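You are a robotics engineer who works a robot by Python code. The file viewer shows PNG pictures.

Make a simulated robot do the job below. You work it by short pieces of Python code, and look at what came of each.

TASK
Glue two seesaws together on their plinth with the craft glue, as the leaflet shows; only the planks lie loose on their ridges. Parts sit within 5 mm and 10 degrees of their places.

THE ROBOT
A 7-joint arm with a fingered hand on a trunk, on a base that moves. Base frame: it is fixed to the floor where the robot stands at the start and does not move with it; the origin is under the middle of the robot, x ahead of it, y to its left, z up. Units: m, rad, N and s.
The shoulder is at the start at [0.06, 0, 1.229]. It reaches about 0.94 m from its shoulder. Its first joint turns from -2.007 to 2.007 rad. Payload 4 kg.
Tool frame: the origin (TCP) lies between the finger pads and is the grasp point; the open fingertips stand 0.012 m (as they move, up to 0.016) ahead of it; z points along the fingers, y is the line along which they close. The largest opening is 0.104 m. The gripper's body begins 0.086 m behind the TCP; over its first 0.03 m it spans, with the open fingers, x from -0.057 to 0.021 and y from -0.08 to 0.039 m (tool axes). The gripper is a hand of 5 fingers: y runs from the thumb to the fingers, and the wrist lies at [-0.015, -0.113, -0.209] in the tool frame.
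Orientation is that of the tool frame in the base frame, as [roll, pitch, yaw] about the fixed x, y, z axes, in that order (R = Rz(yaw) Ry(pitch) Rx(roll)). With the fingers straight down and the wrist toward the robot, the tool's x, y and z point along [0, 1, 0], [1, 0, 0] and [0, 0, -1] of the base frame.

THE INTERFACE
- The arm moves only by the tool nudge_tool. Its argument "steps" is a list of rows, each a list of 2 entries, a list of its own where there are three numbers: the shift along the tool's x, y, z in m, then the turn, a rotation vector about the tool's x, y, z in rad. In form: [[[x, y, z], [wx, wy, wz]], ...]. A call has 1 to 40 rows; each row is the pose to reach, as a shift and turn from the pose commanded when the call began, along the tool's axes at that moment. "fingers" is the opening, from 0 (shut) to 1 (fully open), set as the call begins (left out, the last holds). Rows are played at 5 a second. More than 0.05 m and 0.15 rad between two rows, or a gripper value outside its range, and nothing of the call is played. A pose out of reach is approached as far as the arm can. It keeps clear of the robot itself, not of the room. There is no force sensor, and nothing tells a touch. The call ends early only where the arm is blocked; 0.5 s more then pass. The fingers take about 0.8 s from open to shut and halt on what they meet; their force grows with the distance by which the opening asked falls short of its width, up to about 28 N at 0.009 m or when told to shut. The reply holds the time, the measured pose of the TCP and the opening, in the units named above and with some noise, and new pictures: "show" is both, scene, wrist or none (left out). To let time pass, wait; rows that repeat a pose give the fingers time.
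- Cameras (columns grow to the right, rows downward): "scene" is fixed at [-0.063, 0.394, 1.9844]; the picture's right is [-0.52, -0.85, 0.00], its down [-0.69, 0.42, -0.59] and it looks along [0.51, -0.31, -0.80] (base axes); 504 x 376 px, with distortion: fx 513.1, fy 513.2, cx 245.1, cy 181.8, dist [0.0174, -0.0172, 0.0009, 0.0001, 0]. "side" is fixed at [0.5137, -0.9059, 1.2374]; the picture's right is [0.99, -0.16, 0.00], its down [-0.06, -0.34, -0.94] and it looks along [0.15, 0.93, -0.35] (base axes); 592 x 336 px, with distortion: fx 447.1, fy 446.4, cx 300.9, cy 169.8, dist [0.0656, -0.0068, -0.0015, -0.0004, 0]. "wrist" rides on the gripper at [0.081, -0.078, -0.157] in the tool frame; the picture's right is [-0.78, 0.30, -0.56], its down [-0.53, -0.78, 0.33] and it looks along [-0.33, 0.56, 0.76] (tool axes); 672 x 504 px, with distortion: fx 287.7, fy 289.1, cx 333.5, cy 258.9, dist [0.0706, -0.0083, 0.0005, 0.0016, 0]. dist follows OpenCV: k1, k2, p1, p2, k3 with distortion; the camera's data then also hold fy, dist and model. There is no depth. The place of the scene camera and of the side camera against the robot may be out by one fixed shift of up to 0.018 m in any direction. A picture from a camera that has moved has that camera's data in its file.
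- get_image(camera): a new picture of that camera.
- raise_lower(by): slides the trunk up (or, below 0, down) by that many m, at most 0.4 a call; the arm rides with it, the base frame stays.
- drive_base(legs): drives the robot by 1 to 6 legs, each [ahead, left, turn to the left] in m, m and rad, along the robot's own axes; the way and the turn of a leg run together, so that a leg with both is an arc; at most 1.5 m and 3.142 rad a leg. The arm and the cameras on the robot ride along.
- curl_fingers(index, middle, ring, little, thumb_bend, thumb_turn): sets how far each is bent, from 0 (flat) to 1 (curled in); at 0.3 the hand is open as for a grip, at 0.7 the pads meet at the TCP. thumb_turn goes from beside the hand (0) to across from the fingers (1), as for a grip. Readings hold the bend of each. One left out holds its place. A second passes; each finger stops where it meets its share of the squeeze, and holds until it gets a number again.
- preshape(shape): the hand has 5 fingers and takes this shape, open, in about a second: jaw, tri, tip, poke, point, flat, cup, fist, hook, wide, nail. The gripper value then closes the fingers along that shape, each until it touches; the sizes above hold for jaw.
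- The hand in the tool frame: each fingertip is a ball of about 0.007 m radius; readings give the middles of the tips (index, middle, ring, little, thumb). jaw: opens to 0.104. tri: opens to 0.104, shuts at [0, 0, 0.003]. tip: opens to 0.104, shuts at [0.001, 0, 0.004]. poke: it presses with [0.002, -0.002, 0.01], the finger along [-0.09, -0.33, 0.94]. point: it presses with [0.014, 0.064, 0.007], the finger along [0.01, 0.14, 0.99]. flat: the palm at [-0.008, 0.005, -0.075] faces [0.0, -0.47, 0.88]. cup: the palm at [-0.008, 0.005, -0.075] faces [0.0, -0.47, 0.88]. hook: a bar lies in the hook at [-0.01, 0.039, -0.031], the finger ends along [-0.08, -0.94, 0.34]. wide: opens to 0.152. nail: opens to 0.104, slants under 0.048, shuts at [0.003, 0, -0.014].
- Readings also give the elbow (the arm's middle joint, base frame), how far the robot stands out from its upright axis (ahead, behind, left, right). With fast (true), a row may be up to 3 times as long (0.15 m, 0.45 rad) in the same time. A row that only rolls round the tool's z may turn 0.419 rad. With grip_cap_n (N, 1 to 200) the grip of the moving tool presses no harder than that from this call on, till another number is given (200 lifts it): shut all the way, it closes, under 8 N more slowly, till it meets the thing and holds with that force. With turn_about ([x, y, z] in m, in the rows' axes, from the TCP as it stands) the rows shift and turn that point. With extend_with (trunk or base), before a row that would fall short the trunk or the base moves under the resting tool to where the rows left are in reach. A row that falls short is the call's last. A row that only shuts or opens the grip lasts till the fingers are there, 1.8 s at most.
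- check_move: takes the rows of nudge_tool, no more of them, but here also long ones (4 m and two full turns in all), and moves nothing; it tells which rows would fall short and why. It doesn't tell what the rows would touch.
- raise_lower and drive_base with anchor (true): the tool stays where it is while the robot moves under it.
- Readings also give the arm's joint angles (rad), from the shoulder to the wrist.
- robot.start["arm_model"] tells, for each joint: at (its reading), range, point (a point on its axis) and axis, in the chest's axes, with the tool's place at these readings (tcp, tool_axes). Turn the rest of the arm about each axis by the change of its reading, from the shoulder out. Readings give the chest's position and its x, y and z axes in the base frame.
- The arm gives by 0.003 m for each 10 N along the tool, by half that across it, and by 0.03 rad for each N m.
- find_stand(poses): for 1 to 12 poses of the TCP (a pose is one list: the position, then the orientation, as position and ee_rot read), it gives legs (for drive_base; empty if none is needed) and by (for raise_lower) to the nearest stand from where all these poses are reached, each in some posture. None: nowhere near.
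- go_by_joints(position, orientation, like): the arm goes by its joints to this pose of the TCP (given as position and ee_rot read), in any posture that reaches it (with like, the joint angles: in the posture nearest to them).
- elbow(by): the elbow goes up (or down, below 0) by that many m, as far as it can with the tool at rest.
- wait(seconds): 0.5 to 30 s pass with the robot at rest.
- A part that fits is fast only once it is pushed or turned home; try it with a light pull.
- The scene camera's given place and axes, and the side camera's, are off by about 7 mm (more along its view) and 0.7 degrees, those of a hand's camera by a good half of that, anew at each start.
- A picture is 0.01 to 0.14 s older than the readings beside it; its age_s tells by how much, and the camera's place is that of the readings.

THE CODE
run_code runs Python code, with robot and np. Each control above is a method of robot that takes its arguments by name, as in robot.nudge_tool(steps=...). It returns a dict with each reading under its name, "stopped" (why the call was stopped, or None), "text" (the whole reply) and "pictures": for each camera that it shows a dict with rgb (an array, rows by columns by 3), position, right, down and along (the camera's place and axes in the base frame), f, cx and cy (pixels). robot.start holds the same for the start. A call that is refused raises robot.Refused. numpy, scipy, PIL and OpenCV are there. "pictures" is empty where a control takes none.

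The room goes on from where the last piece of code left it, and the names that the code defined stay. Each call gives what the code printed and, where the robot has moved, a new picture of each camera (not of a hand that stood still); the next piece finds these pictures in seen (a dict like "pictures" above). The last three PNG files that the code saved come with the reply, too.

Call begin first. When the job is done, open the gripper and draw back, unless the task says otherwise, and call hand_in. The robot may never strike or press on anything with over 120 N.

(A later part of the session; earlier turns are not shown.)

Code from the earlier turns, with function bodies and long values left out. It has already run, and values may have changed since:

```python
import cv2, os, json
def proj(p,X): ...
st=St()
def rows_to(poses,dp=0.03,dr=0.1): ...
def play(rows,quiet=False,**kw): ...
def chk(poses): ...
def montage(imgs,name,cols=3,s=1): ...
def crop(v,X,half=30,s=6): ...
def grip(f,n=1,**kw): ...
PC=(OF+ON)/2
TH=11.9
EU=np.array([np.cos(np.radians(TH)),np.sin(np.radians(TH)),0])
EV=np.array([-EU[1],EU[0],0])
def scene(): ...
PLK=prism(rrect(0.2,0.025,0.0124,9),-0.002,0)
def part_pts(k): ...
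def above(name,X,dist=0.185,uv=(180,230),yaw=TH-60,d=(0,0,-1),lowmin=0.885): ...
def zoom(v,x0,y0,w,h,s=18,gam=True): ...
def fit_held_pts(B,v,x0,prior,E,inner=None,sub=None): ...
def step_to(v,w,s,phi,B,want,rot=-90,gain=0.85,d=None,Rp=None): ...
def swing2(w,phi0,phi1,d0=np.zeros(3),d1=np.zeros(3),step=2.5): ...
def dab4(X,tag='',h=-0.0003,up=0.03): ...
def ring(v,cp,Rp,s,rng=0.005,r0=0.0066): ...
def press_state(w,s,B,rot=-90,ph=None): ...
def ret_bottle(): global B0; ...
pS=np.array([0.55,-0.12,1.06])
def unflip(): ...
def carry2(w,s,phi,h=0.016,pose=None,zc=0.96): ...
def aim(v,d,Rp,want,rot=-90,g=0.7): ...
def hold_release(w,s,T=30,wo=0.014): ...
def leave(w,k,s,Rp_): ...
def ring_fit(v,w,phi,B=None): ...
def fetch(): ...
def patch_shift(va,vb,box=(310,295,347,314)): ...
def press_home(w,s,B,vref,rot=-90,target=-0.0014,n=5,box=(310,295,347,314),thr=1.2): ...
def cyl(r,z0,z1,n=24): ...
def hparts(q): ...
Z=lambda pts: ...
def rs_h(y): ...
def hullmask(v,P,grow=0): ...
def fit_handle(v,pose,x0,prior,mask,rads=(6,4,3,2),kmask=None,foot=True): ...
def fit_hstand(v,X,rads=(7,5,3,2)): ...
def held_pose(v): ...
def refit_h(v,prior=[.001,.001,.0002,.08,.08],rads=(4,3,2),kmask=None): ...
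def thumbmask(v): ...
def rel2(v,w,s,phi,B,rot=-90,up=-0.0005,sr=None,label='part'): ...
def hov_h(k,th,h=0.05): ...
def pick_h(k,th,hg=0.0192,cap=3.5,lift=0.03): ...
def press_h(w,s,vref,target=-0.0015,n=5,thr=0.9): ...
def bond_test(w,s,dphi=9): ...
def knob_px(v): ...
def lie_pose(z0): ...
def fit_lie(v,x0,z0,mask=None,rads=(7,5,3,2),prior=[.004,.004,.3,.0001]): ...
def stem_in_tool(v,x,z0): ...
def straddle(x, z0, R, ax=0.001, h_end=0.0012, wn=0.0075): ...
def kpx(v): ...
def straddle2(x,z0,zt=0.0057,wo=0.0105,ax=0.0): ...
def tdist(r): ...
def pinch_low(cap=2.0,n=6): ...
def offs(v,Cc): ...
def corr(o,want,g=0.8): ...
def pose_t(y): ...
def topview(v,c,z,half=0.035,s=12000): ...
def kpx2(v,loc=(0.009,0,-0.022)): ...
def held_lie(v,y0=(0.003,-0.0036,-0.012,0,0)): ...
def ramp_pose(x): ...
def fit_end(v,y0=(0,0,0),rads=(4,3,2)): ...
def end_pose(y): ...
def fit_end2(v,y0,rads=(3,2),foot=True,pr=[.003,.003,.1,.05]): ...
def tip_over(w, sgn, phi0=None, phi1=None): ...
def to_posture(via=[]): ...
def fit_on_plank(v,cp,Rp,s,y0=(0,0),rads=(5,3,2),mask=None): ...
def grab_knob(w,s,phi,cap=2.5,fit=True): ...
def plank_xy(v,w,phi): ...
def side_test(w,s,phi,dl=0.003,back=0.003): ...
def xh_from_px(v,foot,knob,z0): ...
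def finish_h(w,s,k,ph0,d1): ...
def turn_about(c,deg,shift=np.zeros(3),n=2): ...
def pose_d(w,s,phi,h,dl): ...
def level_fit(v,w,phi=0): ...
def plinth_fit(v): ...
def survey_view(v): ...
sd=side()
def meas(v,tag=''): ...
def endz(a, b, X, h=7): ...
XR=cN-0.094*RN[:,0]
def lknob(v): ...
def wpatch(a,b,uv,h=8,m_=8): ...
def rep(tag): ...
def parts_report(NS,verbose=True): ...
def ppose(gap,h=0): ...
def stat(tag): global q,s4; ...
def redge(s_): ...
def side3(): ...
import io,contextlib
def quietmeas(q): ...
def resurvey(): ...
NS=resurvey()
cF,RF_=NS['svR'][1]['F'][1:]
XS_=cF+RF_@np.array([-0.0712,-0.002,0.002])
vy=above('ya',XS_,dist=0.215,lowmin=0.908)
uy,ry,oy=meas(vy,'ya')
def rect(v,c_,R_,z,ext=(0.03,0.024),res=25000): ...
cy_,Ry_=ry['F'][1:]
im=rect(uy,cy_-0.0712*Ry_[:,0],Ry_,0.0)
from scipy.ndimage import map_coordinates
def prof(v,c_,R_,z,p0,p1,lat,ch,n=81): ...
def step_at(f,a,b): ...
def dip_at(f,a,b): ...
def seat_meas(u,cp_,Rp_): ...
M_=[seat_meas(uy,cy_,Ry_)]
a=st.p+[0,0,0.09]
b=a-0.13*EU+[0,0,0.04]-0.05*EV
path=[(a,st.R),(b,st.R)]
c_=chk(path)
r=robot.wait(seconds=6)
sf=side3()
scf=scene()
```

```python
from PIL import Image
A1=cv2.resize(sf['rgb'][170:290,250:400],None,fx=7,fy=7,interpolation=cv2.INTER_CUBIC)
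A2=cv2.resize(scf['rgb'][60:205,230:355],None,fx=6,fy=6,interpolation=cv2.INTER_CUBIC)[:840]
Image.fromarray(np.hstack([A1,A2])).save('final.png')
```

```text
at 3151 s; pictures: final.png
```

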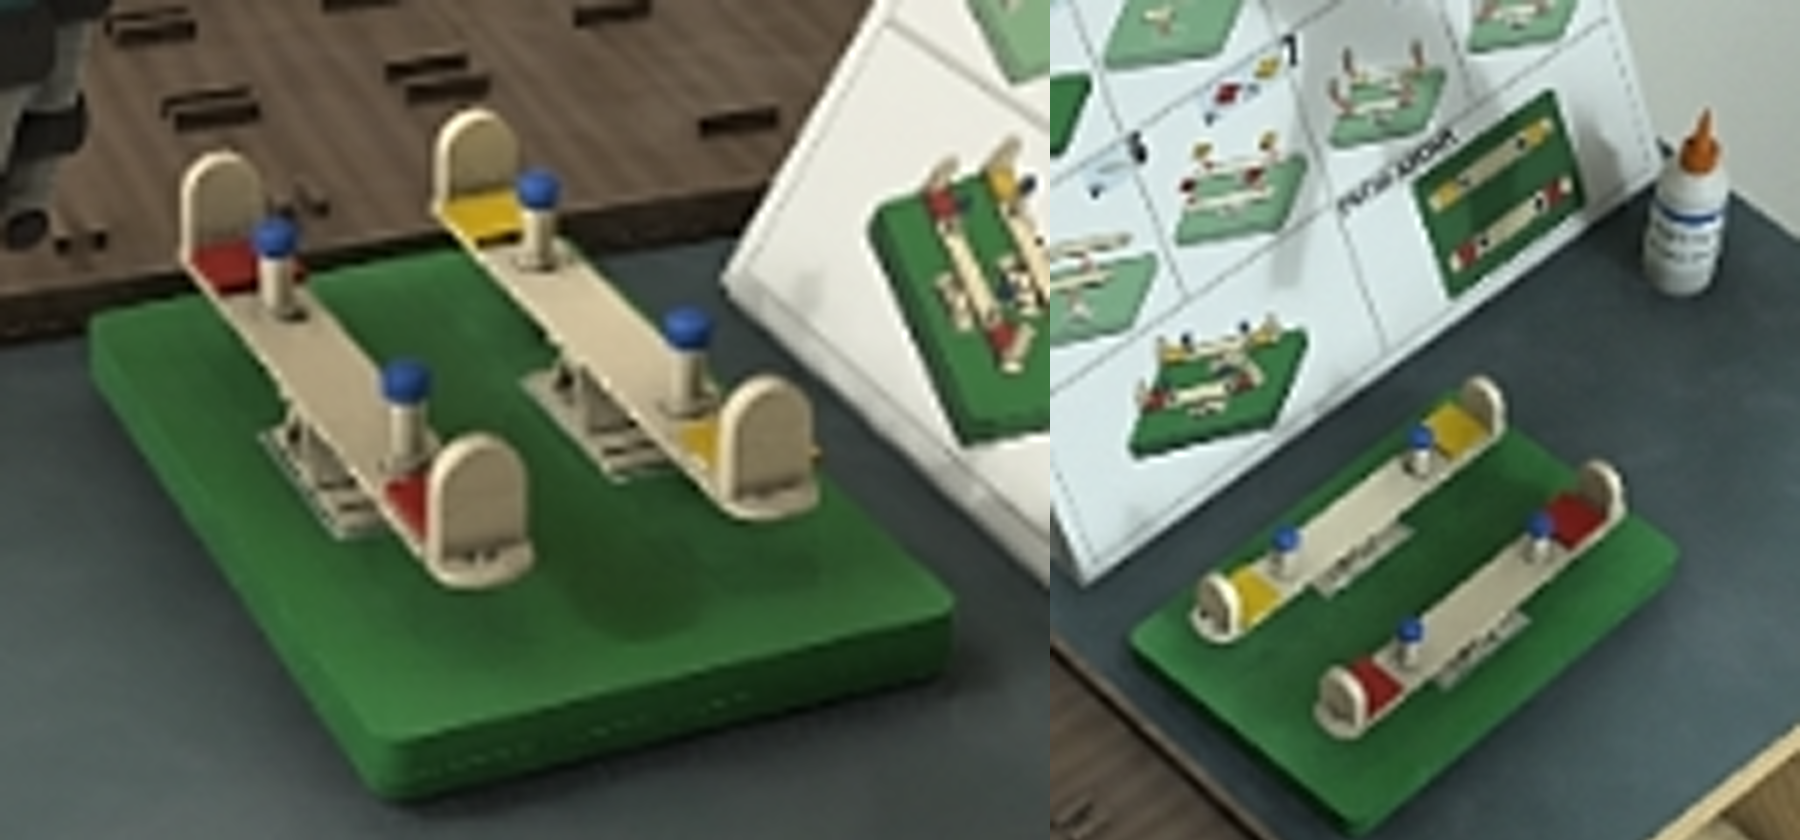

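Request:
hand_in()

```text
Handed in.
```

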